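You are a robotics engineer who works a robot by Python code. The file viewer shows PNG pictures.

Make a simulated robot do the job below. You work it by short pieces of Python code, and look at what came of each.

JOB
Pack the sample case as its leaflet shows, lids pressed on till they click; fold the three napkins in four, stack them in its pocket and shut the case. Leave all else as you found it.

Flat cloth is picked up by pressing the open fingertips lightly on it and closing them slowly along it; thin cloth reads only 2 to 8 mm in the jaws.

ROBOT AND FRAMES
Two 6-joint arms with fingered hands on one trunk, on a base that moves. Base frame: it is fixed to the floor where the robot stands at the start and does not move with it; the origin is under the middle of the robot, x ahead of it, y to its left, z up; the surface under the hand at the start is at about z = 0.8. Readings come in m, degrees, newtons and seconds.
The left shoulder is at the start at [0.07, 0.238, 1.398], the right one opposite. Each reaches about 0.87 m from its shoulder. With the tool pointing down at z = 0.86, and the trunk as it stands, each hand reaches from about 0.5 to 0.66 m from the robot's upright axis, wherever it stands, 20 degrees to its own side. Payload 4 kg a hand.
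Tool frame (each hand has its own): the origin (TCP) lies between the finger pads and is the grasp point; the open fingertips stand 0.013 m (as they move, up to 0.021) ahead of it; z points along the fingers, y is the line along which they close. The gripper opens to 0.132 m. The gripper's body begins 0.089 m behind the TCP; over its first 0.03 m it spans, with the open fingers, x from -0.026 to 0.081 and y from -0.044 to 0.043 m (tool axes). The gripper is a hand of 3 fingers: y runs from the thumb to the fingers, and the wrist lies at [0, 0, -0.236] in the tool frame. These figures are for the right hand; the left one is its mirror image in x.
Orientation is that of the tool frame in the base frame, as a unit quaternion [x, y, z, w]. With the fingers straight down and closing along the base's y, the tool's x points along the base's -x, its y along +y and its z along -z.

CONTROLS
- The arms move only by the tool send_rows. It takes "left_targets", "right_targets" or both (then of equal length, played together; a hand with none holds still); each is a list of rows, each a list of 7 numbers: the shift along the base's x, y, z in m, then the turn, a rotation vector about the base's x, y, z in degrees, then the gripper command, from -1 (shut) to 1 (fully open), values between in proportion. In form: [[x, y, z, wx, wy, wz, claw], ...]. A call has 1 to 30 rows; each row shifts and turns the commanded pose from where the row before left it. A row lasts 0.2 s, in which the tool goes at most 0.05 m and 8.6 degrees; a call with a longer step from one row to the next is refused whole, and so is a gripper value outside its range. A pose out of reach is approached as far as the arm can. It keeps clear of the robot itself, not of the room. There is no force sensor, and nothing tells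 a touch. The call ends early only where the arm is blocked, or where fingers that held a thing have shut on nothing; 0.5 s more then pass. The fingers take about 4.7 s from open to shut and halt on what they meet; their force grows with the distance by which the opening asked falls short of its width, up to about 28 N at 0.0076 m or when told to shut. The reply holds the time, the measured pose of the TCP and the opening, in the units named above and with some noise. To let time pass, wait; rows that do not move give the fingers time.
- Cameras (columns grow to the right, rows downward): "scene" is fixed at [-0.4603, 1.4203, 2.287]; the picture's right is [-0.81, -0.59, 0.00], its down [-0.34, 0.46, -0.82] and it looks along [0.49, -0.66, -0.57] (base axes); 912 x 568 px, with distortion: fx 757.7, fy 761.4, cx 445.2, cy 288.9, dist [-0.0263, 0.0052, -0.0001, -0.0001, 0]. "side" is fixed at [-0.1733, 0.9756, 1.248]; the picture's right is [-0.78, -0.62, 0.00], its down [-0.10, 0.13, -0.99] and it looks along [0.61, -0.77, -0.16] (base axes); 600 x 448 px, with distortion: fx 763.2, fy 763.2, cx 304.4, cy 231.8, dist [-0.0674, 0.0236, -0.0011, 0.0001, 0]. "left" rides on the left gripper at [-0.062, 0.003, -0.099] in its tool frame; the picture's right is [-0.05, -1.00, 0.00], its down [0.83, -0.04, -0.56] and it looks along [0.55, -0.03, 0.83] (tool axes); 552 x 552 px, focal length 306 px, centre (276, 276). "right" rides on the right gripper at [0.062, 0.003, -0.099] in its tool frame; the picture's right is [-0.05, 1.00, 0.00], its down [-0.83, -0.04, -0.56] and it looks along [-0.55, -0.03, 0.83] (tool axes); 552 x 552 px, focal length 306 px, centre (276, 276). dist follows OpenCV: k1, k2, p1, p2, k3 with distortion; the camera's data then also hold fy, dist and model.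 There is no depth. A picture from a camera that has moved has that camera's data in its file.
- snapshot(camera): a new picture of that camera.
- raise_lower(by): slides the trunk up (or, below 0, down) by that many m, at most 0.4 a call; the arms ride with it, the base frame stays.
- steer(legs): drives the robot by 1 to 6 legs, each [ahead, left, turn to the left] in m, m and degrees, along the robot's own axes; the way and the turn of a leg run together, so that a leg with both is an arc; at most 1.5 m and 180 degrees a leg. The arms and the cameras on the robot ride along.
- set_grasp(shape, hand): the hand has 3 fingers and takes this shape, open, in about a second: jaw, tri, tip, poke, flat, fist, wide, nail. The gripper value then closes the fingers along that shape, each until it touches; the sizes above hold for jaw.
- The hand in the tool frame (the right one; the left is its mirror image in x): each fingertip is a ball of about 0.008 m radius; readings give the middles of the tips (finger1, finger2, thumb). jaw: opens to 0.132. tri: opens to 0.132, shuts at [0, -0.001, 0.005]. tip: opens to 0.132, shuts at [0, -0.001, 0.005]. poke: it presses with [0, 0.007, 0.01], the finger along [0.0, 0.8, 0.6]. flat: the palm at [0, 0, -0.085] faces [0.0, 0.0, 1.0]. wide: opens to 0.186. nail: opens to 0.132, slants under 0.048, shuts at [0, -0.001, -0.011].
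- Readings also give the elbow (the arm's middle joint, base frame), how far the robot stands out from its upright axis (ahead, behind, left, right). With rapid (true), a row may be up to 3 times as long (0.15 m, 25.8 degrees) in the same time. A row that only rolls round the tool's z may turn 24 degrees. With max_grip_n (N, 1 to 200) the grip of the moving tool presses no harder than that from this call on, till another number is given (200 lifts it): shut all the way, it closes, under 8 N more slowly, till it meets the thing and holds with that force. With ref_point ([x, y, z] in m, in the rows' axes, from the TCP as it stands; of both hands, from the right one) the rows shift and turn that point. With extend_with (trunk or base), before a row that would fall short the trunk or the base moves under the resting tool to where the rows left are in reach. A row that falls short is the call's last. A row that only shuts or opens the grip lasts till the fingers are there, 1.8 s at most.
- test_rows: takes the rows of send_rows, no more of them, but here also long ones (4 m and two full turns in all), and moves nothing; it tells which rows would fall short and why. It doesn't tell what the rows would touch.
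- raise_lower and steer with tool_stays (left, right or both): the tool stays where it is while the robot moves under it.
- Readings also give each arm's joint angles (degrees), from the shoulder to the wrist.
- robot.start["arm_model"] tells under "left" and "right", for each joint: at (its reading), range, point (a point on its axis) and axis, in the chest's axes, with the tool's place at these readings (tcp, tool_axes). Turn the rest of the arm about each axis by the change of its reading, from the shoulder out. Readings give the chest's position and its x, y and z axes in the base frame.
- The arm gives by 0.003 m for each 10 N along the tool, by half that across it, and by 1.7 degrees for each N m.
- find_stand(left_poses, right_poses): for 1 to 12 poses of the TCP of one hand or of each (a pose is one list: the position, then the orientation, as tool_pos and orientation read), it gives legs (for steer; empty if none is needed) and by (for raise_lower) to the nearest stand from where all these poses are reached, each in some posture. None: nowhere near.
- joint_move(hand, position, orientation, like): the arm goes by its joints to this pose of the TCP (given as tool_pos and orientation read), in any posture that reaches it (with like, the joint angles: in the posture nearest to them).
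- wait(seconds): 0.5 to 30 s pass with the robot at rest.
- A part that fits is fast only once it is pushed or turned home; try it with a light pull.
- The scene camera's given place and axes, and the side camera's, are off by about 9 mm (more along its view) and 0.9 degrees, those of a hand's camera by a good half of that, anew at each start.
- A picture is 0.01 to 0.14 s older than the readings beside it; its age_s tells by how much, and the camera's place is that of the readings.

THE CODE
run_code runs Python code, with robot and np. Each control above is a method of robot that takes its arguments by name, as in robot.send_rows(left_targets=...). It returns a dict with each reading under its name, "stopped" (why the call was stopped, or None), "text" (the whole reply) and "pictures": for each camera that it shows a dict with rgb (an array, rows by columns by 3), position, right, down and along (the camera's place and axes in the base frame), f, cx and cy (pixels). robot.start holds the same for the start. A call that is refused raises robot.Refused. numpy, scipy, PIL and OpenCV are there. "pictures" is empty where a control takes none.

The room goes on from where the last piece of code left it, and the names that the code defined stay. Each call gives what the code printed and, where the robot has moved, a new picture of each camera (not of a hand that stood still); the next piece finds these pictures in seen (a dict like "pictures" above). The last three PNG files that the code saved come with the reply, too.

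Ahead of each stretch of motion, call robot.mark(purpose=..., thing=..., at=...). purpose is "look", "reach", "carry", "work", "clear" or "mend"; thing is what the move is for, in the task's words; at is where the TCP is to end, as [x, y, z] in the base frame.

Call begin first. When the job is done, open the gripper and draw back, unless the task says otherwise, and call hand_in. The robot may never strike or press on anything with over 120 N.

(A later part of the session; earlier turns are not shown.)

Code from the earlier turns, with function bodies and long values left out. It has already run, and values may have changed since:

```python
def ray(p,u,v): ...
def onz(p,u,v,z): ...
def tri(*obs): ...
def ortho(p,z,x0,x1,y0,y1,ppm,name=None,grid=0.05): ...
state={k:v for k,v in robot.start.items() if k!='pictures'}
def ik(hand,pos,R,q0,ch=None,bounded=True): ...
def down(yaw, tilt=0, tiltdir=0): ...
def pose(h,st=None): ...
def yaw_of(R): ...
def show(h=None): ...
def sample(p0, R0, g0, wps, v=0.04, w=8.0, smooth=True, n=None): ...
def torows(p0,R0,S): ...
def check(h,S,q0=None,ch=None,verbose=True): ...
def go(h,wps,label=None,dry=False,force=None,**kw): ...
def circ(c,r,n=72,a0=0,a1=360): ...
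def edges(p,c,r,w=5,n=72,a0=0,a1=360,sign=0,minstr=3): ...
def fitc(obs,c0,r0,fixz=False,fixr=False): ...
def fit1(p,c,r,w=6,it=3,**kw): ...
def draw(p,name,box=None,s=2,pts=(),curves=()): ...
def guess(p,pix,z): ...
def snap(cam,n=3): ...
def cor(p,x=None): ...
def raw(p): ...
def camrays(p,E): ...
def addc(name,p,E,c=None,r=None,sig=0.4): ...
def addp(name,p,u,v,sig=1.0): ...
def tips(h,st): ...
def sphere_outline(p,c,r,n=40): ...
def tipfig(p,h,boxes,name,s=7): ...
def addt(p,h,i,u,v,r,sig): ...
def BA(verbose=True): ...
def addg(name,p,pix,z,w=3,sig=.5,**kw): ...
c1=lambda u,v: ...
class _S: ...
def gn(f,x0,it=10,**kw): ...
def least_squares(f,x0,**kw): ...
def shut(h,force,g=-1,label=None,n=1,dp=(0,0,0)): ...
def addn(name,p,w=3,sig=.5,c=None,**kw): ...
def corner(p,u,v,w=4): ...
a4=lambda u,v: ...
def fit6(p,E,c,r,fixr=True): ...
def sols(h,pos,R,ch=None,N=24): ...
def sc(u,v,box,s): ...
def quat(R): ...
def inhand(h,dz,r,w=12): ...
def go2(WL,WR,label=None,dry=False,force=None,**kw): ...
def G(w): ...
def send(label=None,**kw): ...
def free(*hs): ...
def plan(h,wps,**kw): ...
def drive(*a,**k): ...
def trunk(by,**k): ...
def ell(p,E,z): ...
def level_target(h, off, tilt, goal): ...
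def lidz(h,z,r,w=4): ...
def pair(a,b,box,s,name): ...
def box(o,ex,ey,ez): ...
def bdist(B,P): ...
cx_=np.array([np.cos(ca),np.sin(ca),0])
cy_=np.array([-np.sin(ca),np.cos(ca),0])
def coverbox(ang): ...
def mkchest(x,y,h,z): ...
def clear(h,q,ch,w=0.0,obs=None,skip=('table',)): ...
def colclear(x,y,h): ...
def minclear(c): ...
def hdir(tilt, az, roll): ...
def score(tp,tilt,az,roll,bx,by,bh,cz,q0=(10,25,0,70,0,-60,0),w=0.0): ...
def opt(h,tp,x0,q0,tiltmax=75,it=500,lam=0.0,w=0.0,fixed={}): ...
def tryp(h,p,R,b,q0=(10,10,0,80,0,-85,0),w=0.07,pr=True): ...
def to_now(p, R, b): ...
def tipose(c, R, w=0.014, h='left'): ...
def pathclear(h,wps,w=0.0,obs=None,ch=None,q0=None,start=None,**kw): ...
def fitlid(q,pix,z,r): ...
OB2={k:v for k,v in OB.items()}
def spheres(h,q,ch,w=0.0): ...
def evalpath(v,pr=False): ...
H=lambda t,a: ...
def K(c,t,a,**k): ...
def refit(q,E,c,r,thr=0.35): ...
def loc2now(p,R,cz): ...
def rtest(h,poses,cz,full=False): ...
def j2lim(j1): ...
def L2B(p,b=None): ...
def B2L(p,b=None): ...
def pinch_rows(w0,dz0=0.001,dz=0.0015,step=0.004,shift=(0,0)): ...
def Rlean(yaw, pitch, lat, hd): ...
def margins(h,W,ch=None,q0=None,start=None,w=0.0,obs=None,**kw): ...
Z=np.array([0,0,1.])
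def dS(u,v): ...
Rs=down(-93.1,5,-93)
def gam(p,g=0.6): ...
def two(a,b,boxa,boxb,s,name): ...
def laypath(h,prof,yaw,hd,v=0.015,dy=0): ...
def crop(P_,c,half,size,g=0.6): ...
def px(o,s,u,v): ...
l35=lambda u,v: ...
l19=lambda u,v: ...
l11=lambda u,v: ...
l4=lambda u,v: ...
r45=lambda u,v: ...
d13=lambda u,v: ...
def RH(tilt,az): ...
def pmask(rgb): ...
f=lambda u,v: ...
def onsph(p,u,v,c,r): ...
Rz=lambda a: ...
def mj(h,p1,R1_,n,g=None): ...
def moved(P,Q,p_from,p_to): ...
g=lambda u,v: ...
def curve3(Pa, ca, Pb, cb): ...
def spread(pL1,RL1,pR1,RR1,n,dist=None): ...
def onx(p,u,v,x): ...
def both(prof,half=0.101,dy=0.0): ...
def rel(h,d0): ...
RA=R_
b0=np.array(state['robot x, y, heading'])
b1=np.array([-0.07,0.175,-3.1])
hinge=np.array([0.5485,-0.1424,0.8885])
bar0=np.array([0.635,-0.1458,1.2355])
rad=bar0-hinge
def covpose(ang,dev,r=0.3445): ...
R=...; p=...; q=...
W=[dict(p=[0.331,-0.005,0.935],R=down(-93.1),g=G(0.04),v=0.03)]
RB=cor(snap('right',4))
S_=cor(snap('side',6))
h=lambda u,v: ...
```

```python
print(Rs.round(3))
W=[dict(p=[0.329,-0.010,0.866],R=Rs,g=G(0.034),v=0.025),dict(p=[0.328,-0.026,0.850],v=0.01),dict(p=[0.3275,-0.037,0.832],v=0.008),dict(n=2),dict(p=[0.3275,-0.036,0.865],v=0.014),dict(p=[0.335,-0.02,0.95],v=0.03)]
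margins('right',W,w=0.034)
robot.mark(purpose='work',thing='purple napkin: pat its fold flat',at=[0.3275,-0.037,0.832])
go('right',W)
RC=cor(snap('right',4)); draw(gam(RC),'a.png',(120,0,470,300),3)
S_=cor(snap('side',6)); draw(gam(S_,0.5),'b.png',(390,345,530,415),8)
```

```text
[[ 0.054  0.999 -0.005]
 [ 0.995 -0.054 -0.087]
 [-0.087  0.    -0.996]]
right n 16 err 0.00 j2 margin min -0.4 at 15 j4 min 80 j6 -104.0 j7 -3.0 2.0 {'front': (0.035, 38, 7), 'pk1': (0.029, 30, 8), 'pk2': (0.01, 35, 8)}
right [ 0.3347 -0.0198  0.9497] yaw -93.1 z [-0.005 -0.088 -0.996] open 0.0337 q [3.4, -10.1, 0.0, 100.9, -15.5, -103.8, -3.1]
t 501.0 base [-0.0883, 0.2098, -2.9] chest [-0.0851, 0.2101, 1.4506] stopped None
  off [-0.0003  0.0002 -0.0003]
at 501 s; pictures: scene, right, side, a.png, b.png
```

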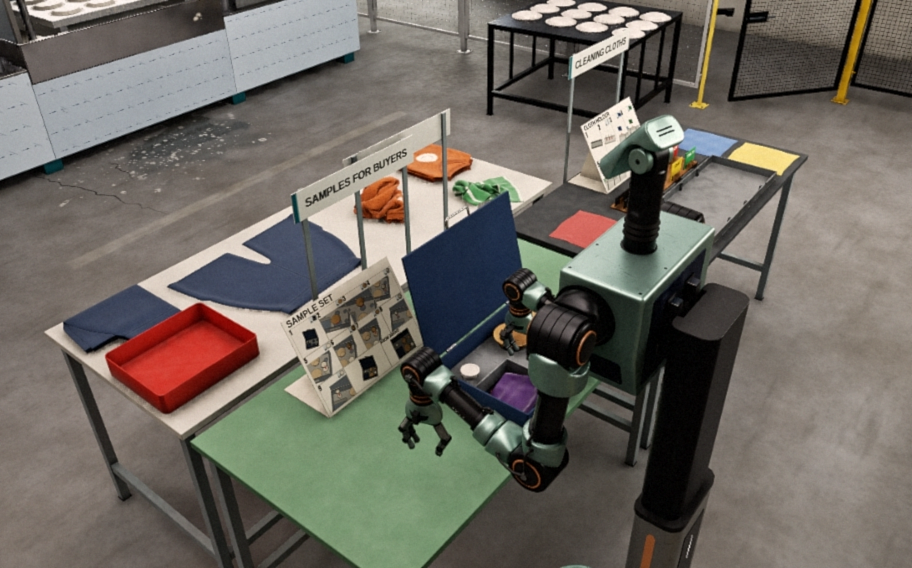

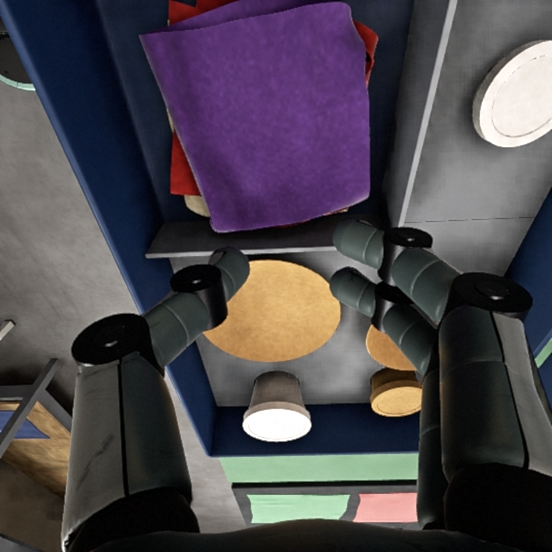

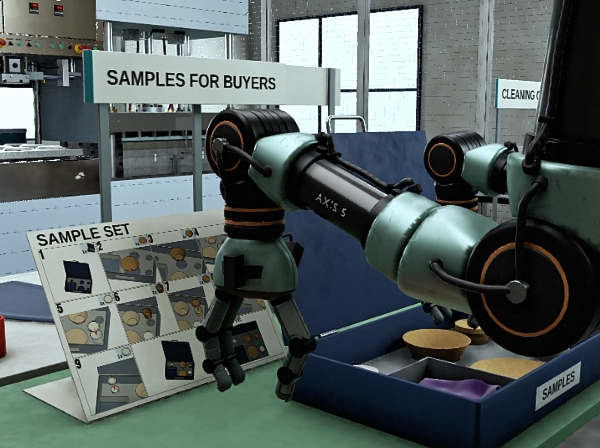

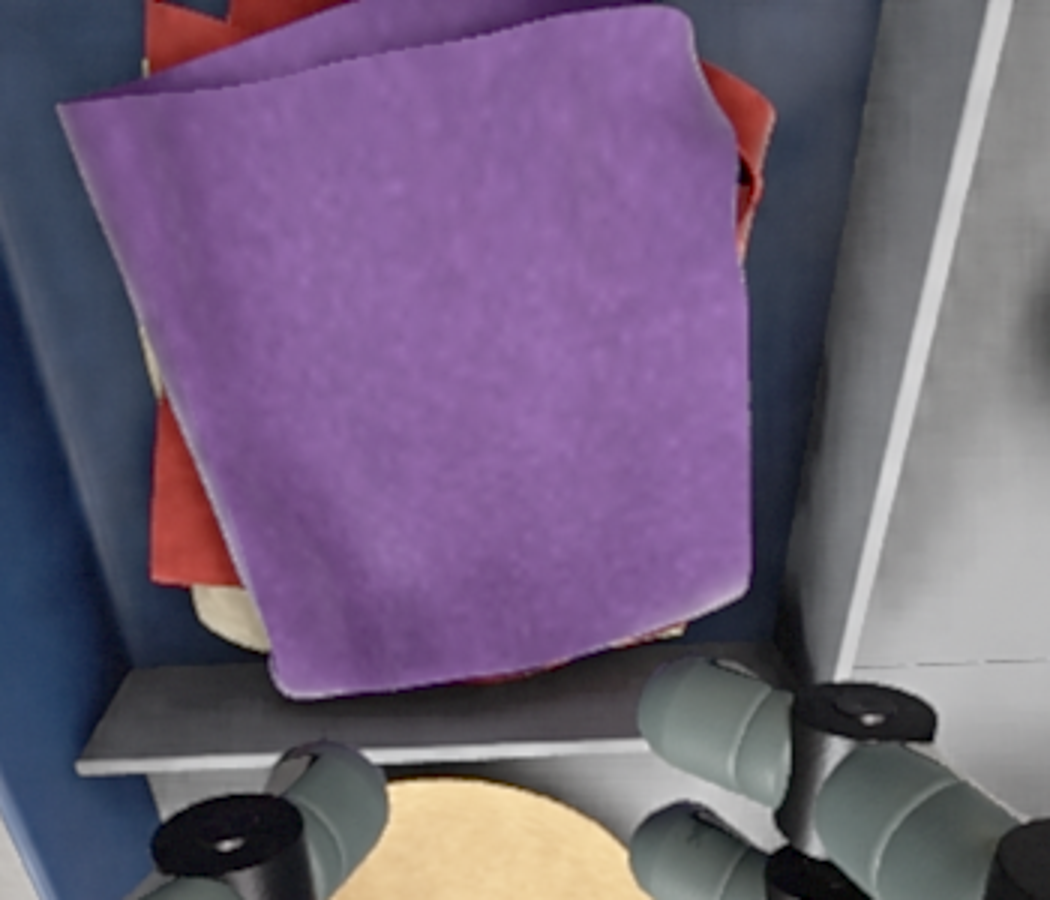

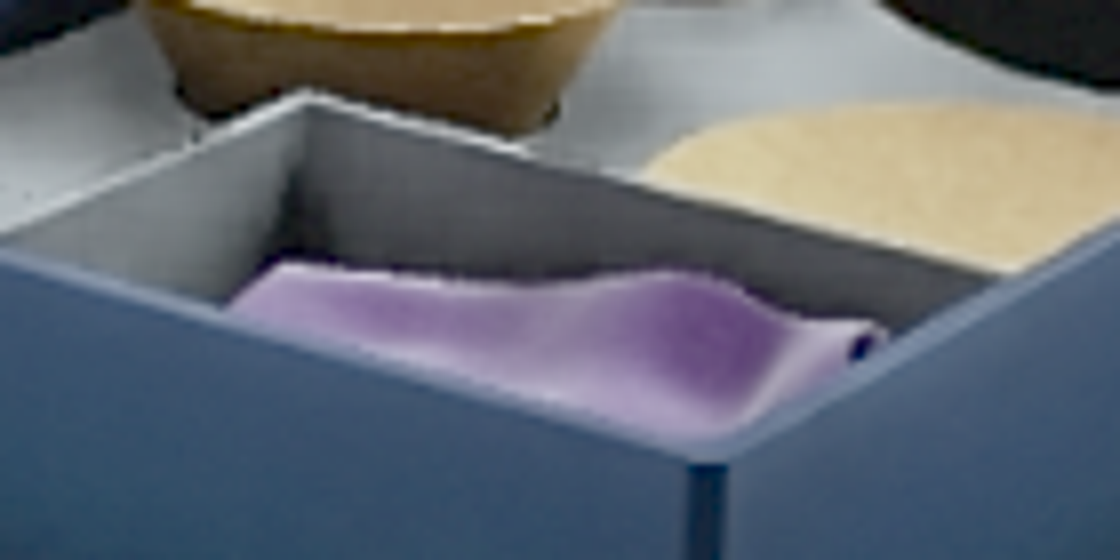

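```python
hinge=np.array([0.5474,-0.1424,0.885]); rad=bar0-hinge; rb=np.hypot(rad@cx_,rad[2]); a0=np.degrees(np.arctan2(rad[2],-rad@cx_)); print(rb,a0)
def covpose(ang,el,d=0.012):
    a=np.radians(ang); u=-cx_*np.cos(a)+Z*np.sin(a); bar=hinge+u*rb+cy_*(rad@cy_)
    b=np.radians(el); z=-(-cx_*np.cos(b)+Z*np.sin(b)); y=cx_*np.sin(b)+Z*np.cos(b)
    return bar+z*(d-0.0045),np.stack([np.cross(y,z),y,z],1)
EL=lambda ang:np.interp(ang,[0,20,50,70,90,104],[42,44,48,53,64,76])
q=[50,10,0,60,0,-90,0]
for ang in(104,97,90,80,70,60,50,40,30,20,10,5,0):
    p,R=covpose(ang,EL(ang)); q,e=ik('right',p,R,q); print(ang,round(ang-EL(ang)),p.round(3),q.round(),round(e,2),round(q[1]-j2lim(q[0]),1))
pg,Rg=covpose(a0,76)
W=[dict(p=[0.43,-0.09,1.13],R=covpose(0,62)[1],g=G(0.045),v=0.04),dict(p=[0.545,-0.135,1.27],R=covpose(0,66)[1],v=0.035),dict(p=pg-Rg[:,2]*0.05,R=Rg,v=0.025)]
margins('right',W,w=0.045); go('right',W,dry=True)
```

```text
0.36129457273280186 104.04096362131025
104 28 [ 0.637 -0.146  1.228] [ 71.   8.   0.  38.   4. -96.  -6.] 0.0 27.9
97 27 [ 0.594 -0.144  1.237] [  56.   10.    0.   70.    9. -106.   -3.] 0.0 28.2
90 26 [ 0.551 -0.141  1.24 ] [  44.   13.    0.   91.   13. -109.    0.] 0.0 30.2
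80 22 [ 0.489 -0.138  1.234] [  31.   20.    0.  111.   21. -110.    8.] 0.0 32.8
70 17 [ 0.429 -0.135  1.219] [  16.   32.    0.  128.   30. -101.   19.] 0.0 41.2
60 10 [ 0.372 -0.132  1.192] [ -3.  51.   0. 139.  35. -85.  36.] 0.0 60.0
50 2 [ 0.321 -0.129  1.156] [-30.  90.   0. 144.  23. -56.  77.] 0.84 99.3
40 -7 [ 0.276 -0.126  1.112] [-48.  90.   0. 144.  -2. -54.  92.] 1.53 99.0
30 -15 [ 0.24  -0.124  1.06 ] [-55.  64.   0. 143. -11. -49.  71.] 0.0 72.7
20 -24 [ 0.214 -0.123  1.003] [-55.  40.   0. 134. -13. -36.  49.] 0.0 48.4
10 -33 [ 0.198 -0.122  0.943] [-53.  26.   0. 122. -11. -23.  36.] 0.0 35.0
5 -38 [ 0.194 -0.122  0.911] [-51.  22.   0. 115. -10. -18.  31.] 0.0 30.5
0 -42 [ 0.192 -0.122  0.88 ] [-48.  18.   0. 108.  -8. -13.  26.] 0.0 27.1
right n 15 err 0.00 j2 margin min 0.7 at 0 j4 min 45 j6 -115.0 j7 -6.0 5.0 {'handle': (0.026, 32, 13)}
right n 15 maxerr 0.00 qmin [   4.   -9.    0.   45.  -14. -115.   -6.] qmax [  73.   12.    0.  119.   13. -104.    5.] end [  73.    8.    0.   45.    4. -104.   -6.]
every row is in reach
right fingertips at the last pose, as now bent (base frame): [[0.651, -0.136, 1.276], [0.649, -0.16, 1.277], [0.601, -0.145, 1.266]]
at 501 s; pictures: scene, side
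```

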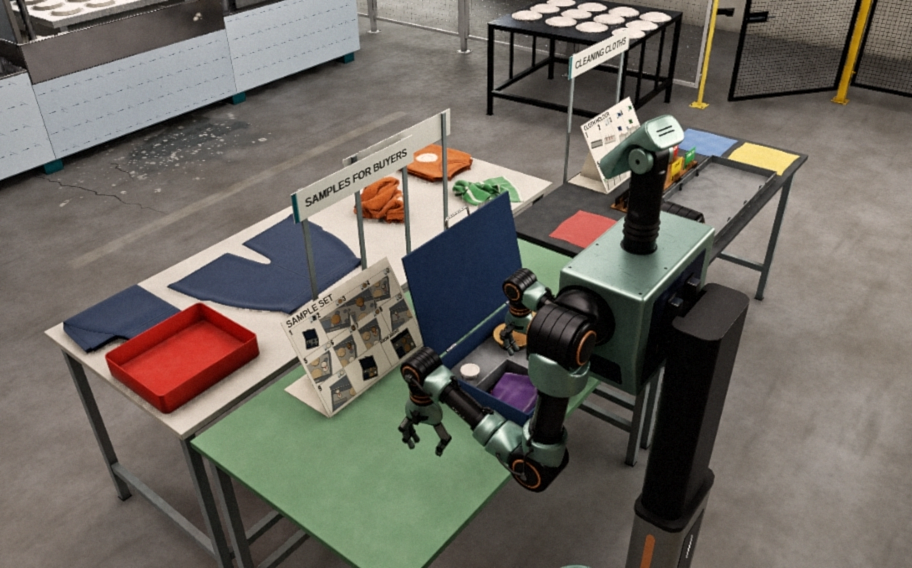

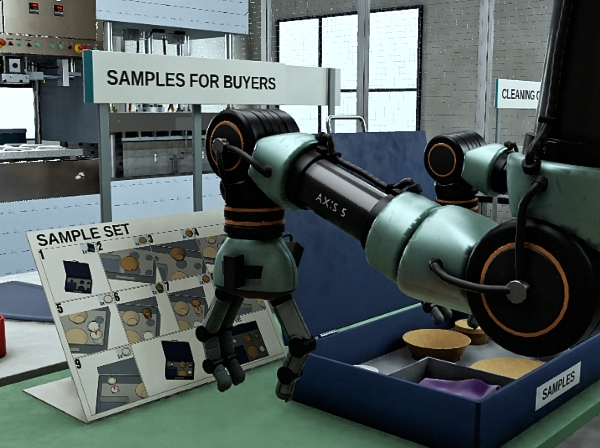

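```python
for b,cz_,els in(((-0.0853,0.21,-2.9),1.49,[45,54,60,60,58,66,76]),((-0.0853,0.21,-2.9),1.49,[42,36,30,40,52,66,76]),((-0.11,0.14,-3.1),1.49,[45,48,52,55,57,66,76]),((-0.11,0.14,-3.1),1.45,[45,48,52,55,55,64,76])):
    EL=lambda ang:np.interp(ang,[0,15,30,50,70,90,104],els); ch=mkchest(*b,cz_); q=[50,10,0,60,0,-90,0]; print(b,cz_)
    for ang in(104,90,80,70,60,50,40,30,20,10,0):
        p,R=covpose(ang,EL(ang)); q,e=ik('right',p,R,q,ch); print('  ',ang,round(ang-EL(ang)),q.round(),round(e,2))
```

```text
(-0.0853, 0.21, -2.9) 1.49
   104 28 [ 68.   8.   0.  38.   5. -92.  -6.] 0.0
   90 24 [  41.   13.    0.   88.   13. -106.   -0.] 0.0
   80 18 [  28.   19.    0.  108.   19. -107.    6.] 0.0
   70 12 [  14.   28.    0.  123.   27. -102.   15.] 0.0
   60 1 [  1.  38.   0. 133.  32. -95.  25.] 0.0
   50 -10 [-15.  50.   0. 138.  33. -83.  35.] 0.0
   40 -20 [-30.  56.   0. 140.  26. -70.  43.] 0.0
   30 -30 [-40.  47.   0. 138.  16. -62.  38.] 0.0
   20 -36 [-47.  34.   0. 130.   7. -48.  29.] 0.0
   10 -41 [-47.  23.   0. 117.   3. -31.  21.] 0.0
   0 -45 [-43.  16.   0. 100.   2. -12.  14.] 0.0
(-0.0853, 0.21, -2.9) 1.49
   104 28 [ 68.   8.   0.  38.   5. -92.  -6.] 0.0
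   90 24 [  41.   13.    0.   88.   13. -106.   -0.] 0.0
   80 21 [  26.   19.    0.  110.   20. -104.    7.] 0.0
   70 18 [  9.  31.   0. 127.  26. -93.  18.] 0.0
   60 14 [-12.  47.   0. 138.  25. -73.  35.] 0.0
   50 10 [-36.  61.   0. 142.   4. -54.  58.] 0.0
   40 5 [-50.  50.   0. 139. -17. -41.  62.] 0.0
   30 0 [-54.  33.   0. 129. -37. -22.  65.] 0.0
   20 -14 [-54.  25.   0. 121. -33. -15.  56.] 0.0
   10 -28 [-50.  19.   0. 110. -23. -10.  41.] 0.0
   0 -42 [-43.  15.   0.  98.  -3.  -7.  18.] 0.0
(-0.11, 0.14, -3.1) 1.49
   104 28 [ 78.   1.   0.  17.   0. -82.  -1.] 0.0
   90 24 [  44.    1.    0.   84.    1. -104.   -0.] 0.0
   80 18 [  32.    2.    0.  105.    2. -108.    0.] 0.0
   70 13 [  18.    2.    0.  121.    2. -106.    1.] 0.0
   60 4 [   6.    3.    0.  132.    3. -104.    2.] 0.0
   50 -5 [ -9.   4.   0. 139.   3. -95.   3.] 0.0
   40 -14 [-24.   4.   0. 141.   2. -80.   4.] 0.0
   30 -22 [-36.   4.   0. 137.   1. -63.   3.] 0.0
   20 -29 [-43.   3.   0. 129.   0. -45.   3.] 0.0
   10 -37 [-44.   2.   0. 116.   0. -30.   2.] 0.0
   0 -45 [-40.   1.   0. 101.   0. -16.   1.] 0.0
(-0.11, 0.14, -3.1) 1.45
   104 28 [ 81.   1.   0.  20.   0. -87.  -1.] 0.0
   90 26 [  47.    1.    0.   86.    1. -108.   -0.] 0.0
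   80 20 [  35.    2.    0.  107.    2. -112.    1.] 0.0
   70 15 [  22.    2.    0.  124.    3. -111.    1.] 0.0
   60 5 [  11.    4.    0.  135.    3. -111.    3.] 0.0
   50 -5 [  -3.    5.    0.  142.    4. -104.    4.] 0.0
   40 -14 [-18.   6.   0. 144.   3. -90.   5.] 0.96
   30 -22 [-35.   5.   0. 144.   2. -71.   4.] 0.0
   20 -29 [-44.   4.   0. 136.   0. -52.   3.] 0.0
   10 -37 [-46.   3.   0. 125.   0. -36.   3.] 0.0
   0 -45 [-43.   2.   0. 110.   0. -22.   2.] 0.0
at 501 s; pictures: none, as the robot has not moved
```

```python
EL=lambda ang:np.interp(ang,[0,15,30,50,70,90,104],[45,54,60,60,58,66,76])
robot.mark(purpose='reach',thing="the case's cover handle",at=(pg-Rg[:,2]*0.05).round(3).tolist())
trunk(0.04)
W=[dict(p=[0.43,-0.085,1.14],R=covpose(0,64)[1],g=G(0.04),v=0.04),dict(p=[0.545,-0.135,1.27],R=covpose(0,67)[1],v=0.035),dict(p=pg-Rg[:,2]*0.05,R=Rg,v=0.025)]
margins('right',W,w=0.045)
go('right',W)
RH1=cor(snap('right',4)); draw(gam(RH1),'a.png',None,2,curves=[np.array([[0.6375,-0.099,1.236],[0.6326,-0.1925,1.235]]),np.array([[0.640,0.0996,1.208],[0.6137,-0.390,1.208]])])
S_=cor(snap('side',6)); draw(gam(S_,0.7),'b.png',(280,60,420,160),7)
```

```text
left [0.3252 0.4303 1.0182] yaw -83.4 z [-0.006 -0.    -1.   ] open 0.0486 q [-0.9, 1.0, 0.0, 112.1, 1.2, -111.3, 10.0]
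right [ 0.3348 -0.0205  0.9888] yaw -93.1 z [-0.007 -0.086 -0.996] open 0.0337 q [3.4, -9.9, 0.0, 100.8, -15.4, -103.8, -3.0]
t 502.1 base [-0.0883, 0.2098, -2.9] chest [-0.0849, 0.21, 1.4903] stopped None
right n 15 err 0.00 j2 margin min 0.9 at 0 j4 min 46 j6 -111.0 j7 -6.0 4.0 {'handle': (0.026, 32, 13)}
right [ 0.6252 -0.1454  1.2775] yaw -93.1 z [ 0.247 -0.015 -0.969] open 0.0391 q [67.1, 8.3, 0.0, 49.2, 5.0, -102.1, -5.4]
t 506.1 base [-0.0883, 0.2098, -2.9] chest [-0.0834, 0.2093, 1.4904] stopped None
  off [ 0.0005 -0.0002  0.0008]
at 506 s; pictures: scene, right, left, side, a.png, b.png
```

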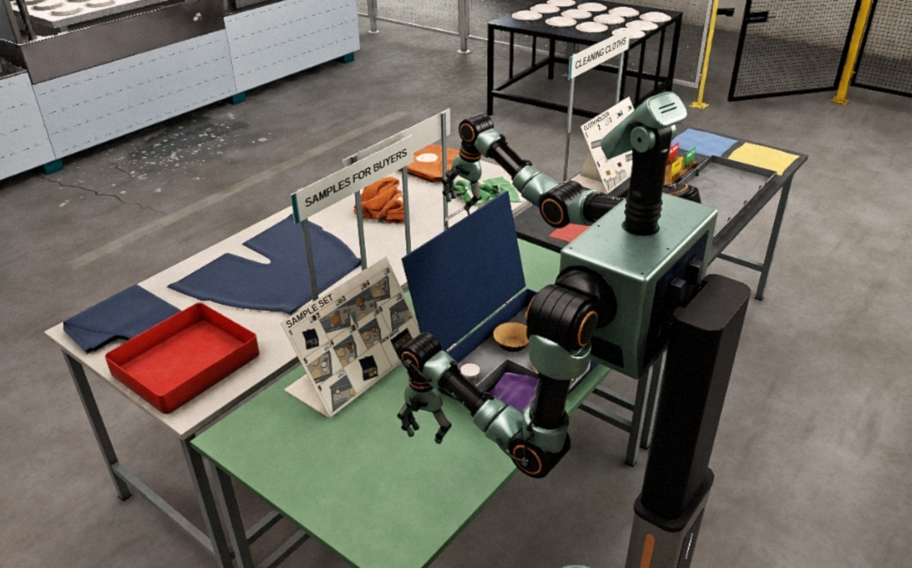

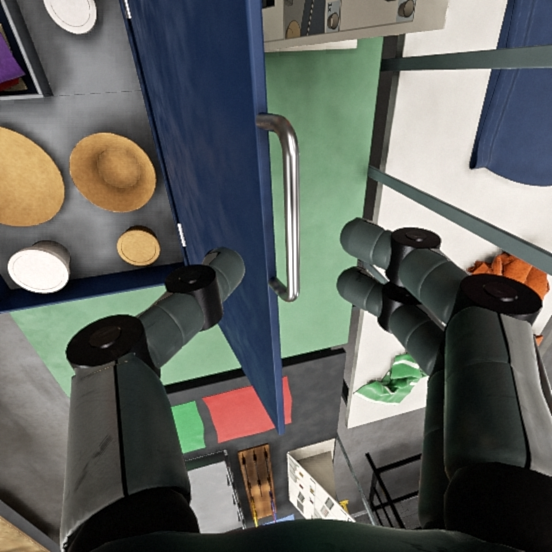

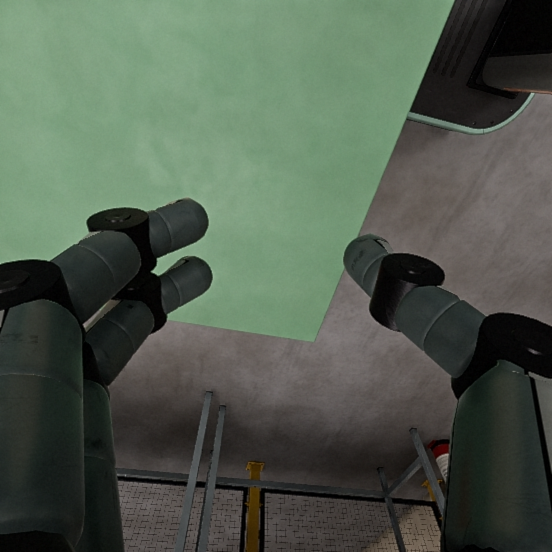

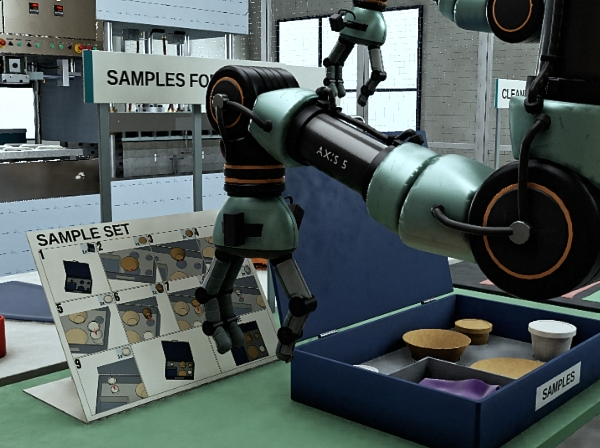

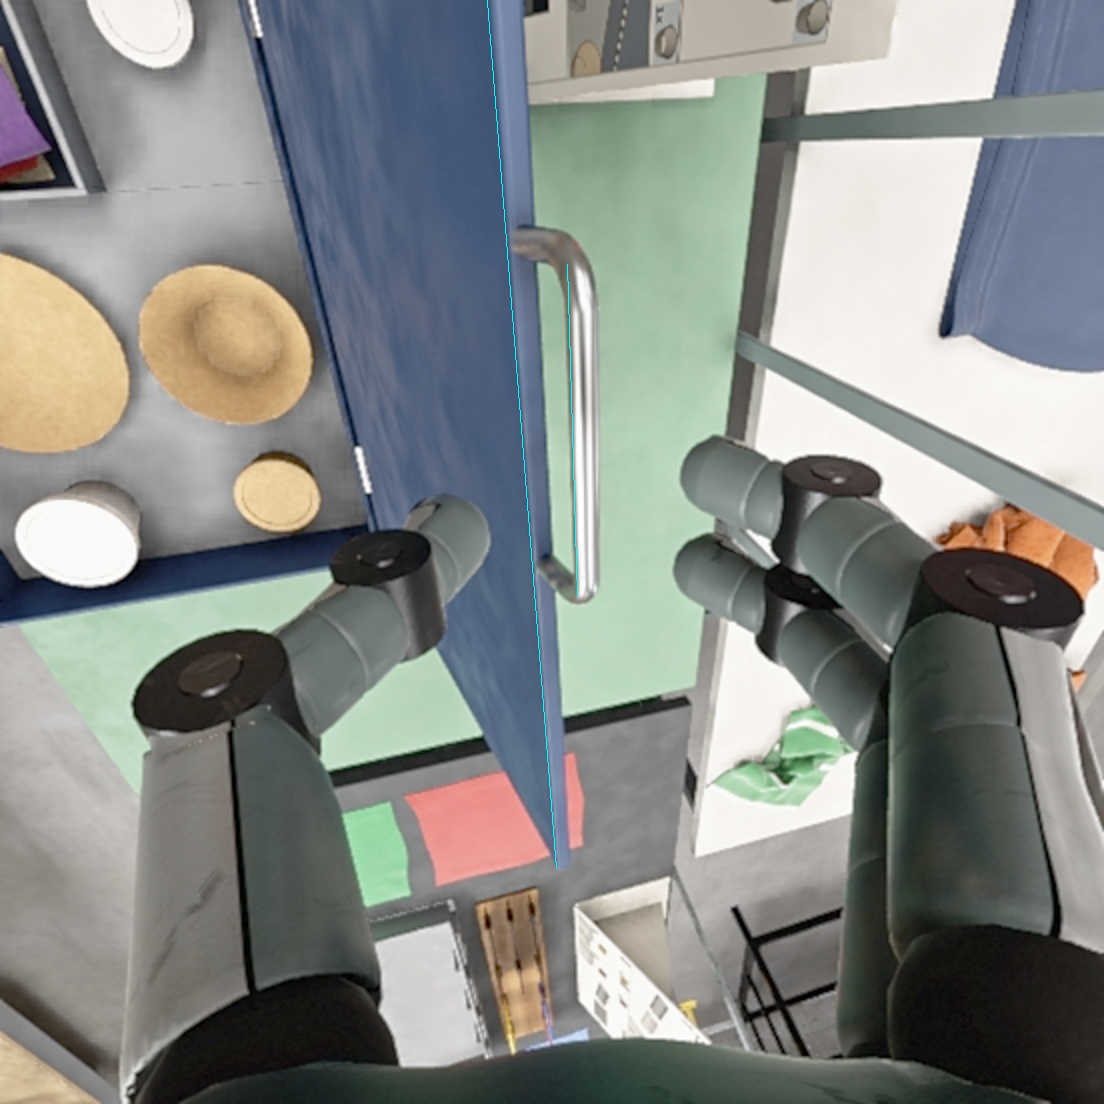

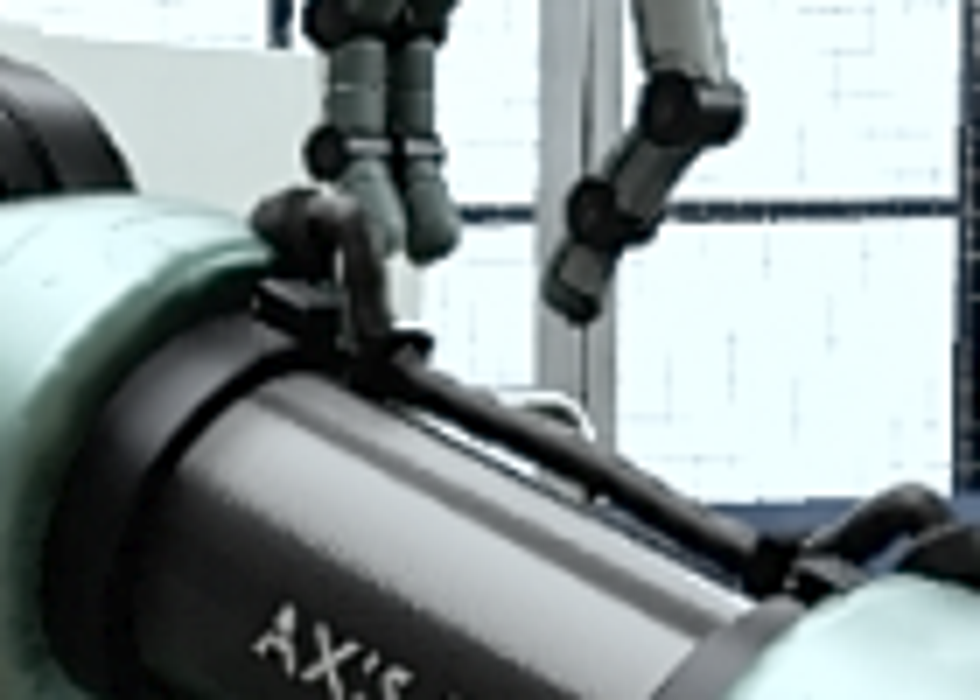

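```python
bar0=np.array([0.638,-0.146,1.235]); rad=bar0-hinge; rb=np.hypot(rad@cx_,rad[2]); a0=np.degrees(np.arctan2(rad[2],-rad@cx_)); print(rb,a0)
pg,Rg=covpose(a0,76,d=0.0115); print(pg)
W=[dict(p=pg-Rg[:,2]*0.025,R=Rg,g=G(0.026),v=0.012),dict(p=pg,v=0.008)]
robot.mark(purpose='reach',thing="the case's cover handle",at=pg.round(3).tolist())
go('right',W)
r=send('cage',right_targets=[[0,0,0,0,0,0,G(0.002)]],max_grip_n=8); show('right'); print(state['right_fingertips'])
RH2=cor(snap('right',3)); draw(gam(RH2),'a.png',(130,60,450,400),3)
```

```text
0.36155168022694417 104.52239249643624
[ 0.6397 -0.1461  1.2282]
right [ 0.64   -0.1462  1.2287] yaw -93.0 z [ 0.244 -0.015 -0.97 ] open 0.0248 q [67.4, 7.8, 0.0, 39.5, 4.6, -92.7, -6.0]
t 508.0 base [-0.0883, 0.2098, -2.9] chest [-0.0835, 0.2093, 1.4904] stopped None
  off [ 0.0003 -0.0001  0.0005]
right [ 0.6393 -0.1466  1.2283] yaw -93.0 z [ 0.244 -0.015 -0.97 ] open 0.0 q [67.3, 7.8, 0.0, 39.5, 4.6, -92.7, -6.0]
t 509.3 base [-0.0884, 0.2098, -2.9] chest [-0.084, 0.2092, 1.4903] stopped None
[[0.0118, 0.004, 0.0044], [-0.0122, 0.0064, 0.0035], [0.0001, -0.0068, 0.0039]]
at 509 s; pictures: scene, right, side, a.png
```

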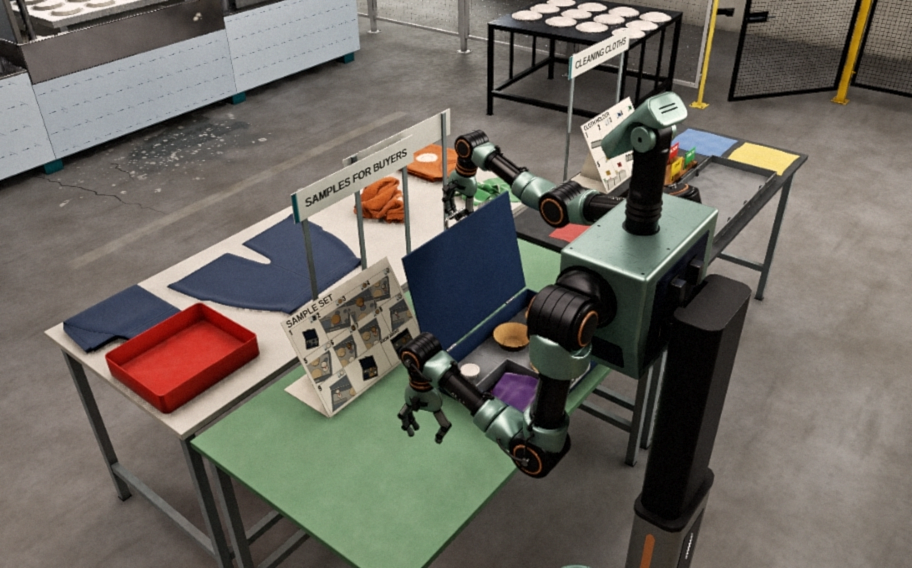

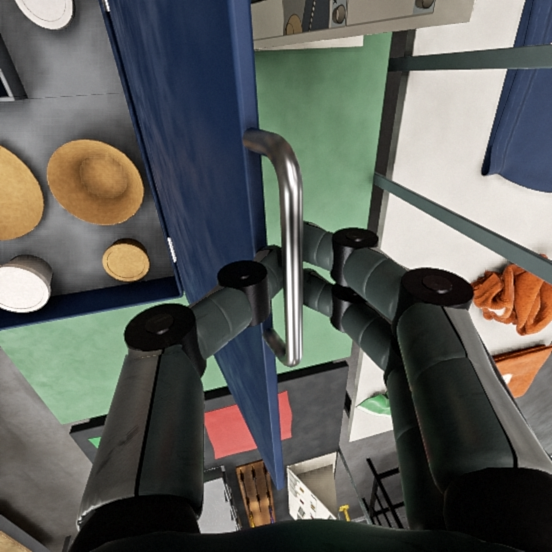

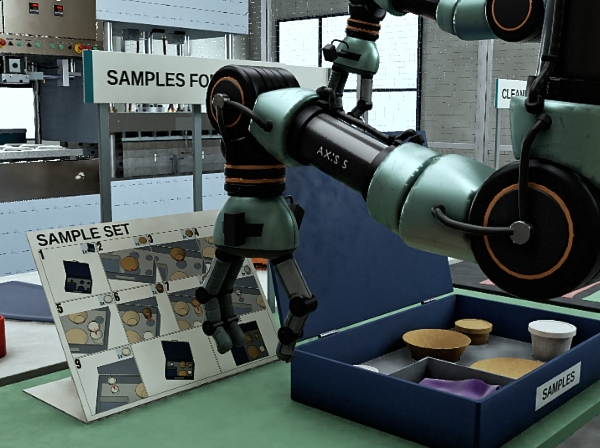

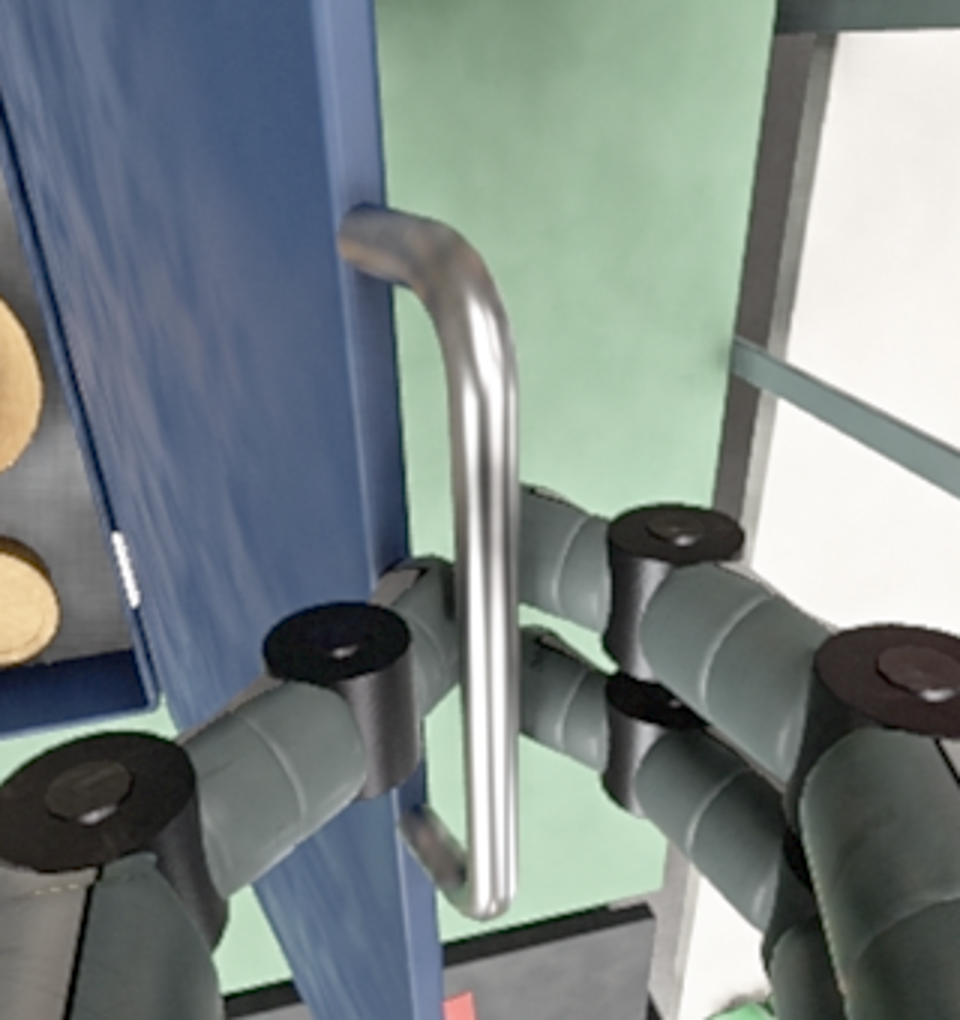

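```python
def arc(angs,v):
    out=[]
    for a in angs:
        p,R=covpose(a,EL(a),d=0.0115); out.append(dict(p=p,R=R,v=v))
    return out
W=arc([102,99],0.008)+arc(np.arange(96,74,-3),0.018)
margins('right',W)
robot.mark(purpose='work',thing="shut the case's cover",at=covpose(0.7,45)[0].round(3).tolist())
go('right',W); print(state['right_fingertips'])
RH3=cor(snap('right',3)); draw(gam(RH3),'a.png',(130,60,450,400),3)
```

```text
right n 14 err 0.00 j2 margin min 27.0 at 1 j4 min 40 j6 -108.0 j7 -6.0 10.0 {'cover': (0.006, 40, 0), 'handle': (-0.016, 32, 1)}
right [ 0.4574 -0.1368  1.2286] yaw -93.3 z [ 0.501 -0.029 -0.865] open 0.0 q [21.4, 22.8, 0.0, 117.3, 23.2, -106.3, 10.8]
t 512.6 base [-0.0883, 0.2098, -2.9] chest [-0.0835, 0.2087, 1.4903] stopped None
  off [-0.0001 -0.0006  0.0004]
[[0.0114, 0.0042, 0.0042], [-0.0119, 0.0037, 0.0039], [-0.0002, -0.0063, 0.0041]]
at 513 s; pictures: scene, right, side, a.png
```

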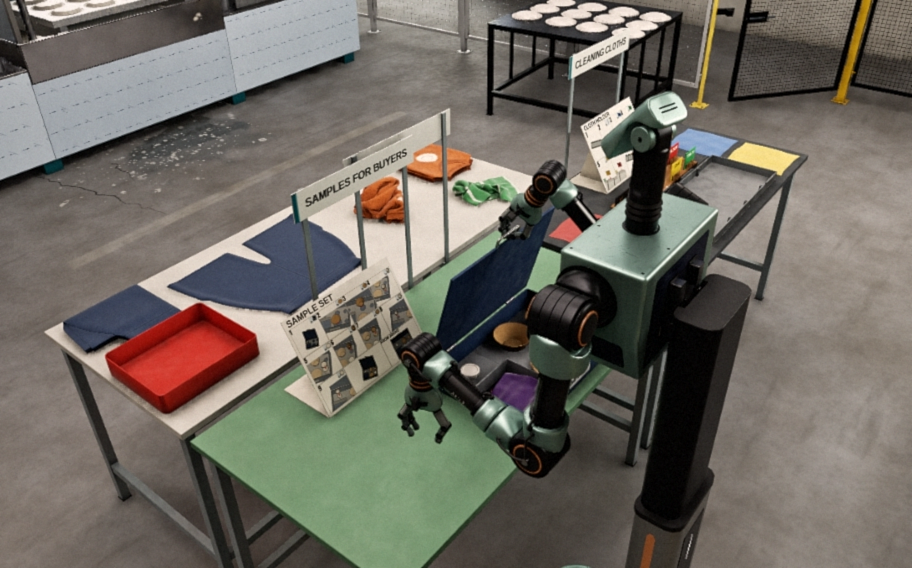

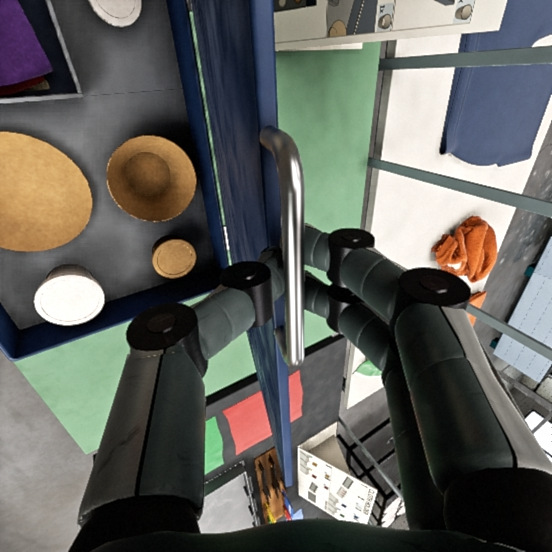

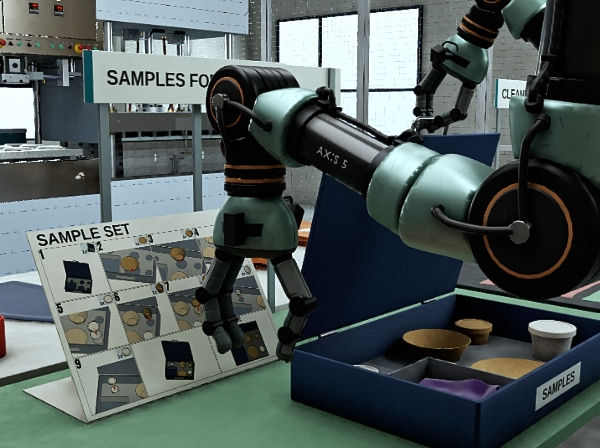

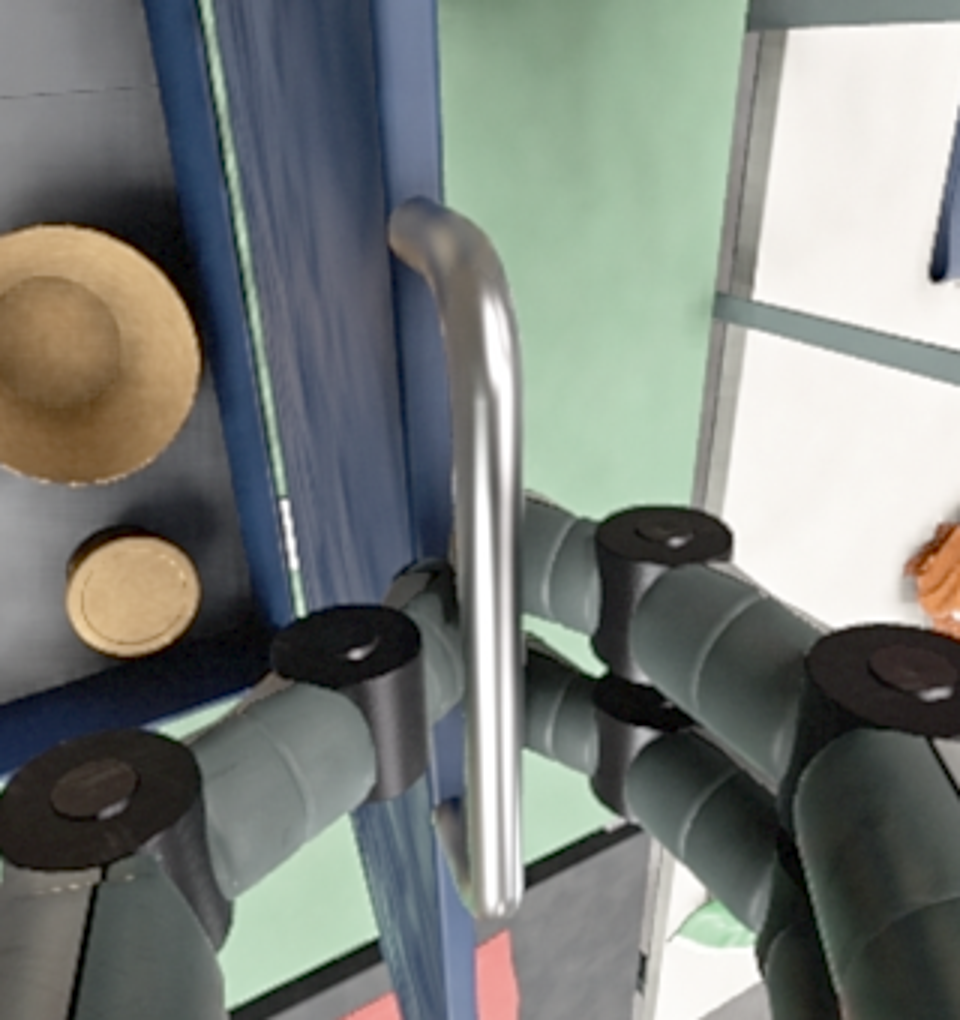

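```python
W=arc(np.arange(72,11,-3),0.025)+arc([9,6],0.014)+arc([3,1.0],0.007)
qs=margins('right',W); print(np.abs(np.diff(qs,axis=0)).max(0).round())
go('right',W,dry=True)
```

```text
right n 25 err 0.00 j2 margin min 25.0 at 24 j4 min 102 j6 -105.0 j7 12.0 43.0 {'front': (0.008, 36, 24)}
[6. 5. 0. 5. 4. 7. 4.]
right n 25 maxerr 0.00 qmin [ -48.   16.    0.  102.    1. -105.   12.] qmax [ 19.  55.   0. 141.  34. -14.  43.] end [-44.  16.   0. 102.   2. -14.  15.]
every row is in reach
right fingertips at the last pose, as now bent (base frame): [[0.197, -0.11, 0.887], [0.196, -0.134, 0.887], [0.189, -0.122, 0.88]]
at 513 s; pictures: scene, side
```

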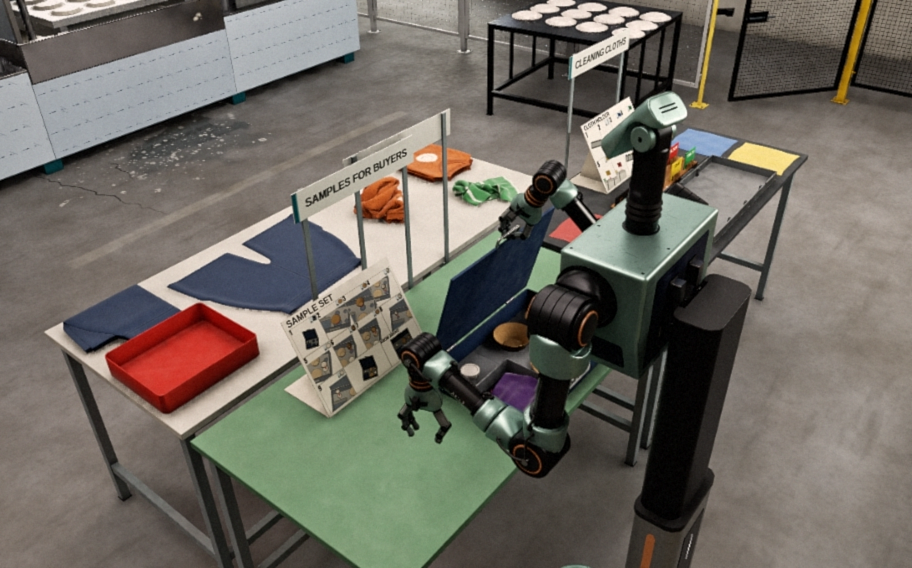

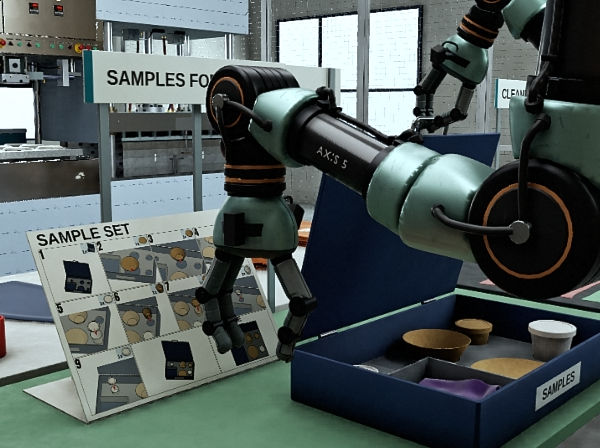

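```python
robot.mark(purpose='work',thing="shut the case's cover",at=W[-1]['p'].round(3).tolist())
go('right',W); print(state['right_fingertips'])
RH4=cor(snap('right',3)); draw(gam(RH4),'a.png',None,2)
S_=cor(snap('side',6)); draw(gam(S_,0.55),'b.png',(270,270,600,448),3.5)
```

```text
right [ 0.1904 -0.1222  0.887 ] yaw -93.0 z [ 0.695 -0.041 -0.718] open 0.0 q [-44.1, 16.1, 0.0, 102.5, 0.7, -14.1, 15.4]
t 517.9 base [-0.0883, 0.2098, -2.9] chest [-0.0863, 0.2093, 1.4904] stopped None
  off [-0.001  -0.0004  0.0007]
[[0.0114, 0.0042, 0.0042], [-0.0119, 0.0037, 0.0039], [0.0009, -0.0042, 0.0028]]
at 518 s; pictures: scene, right, side, a.png, b.png
```

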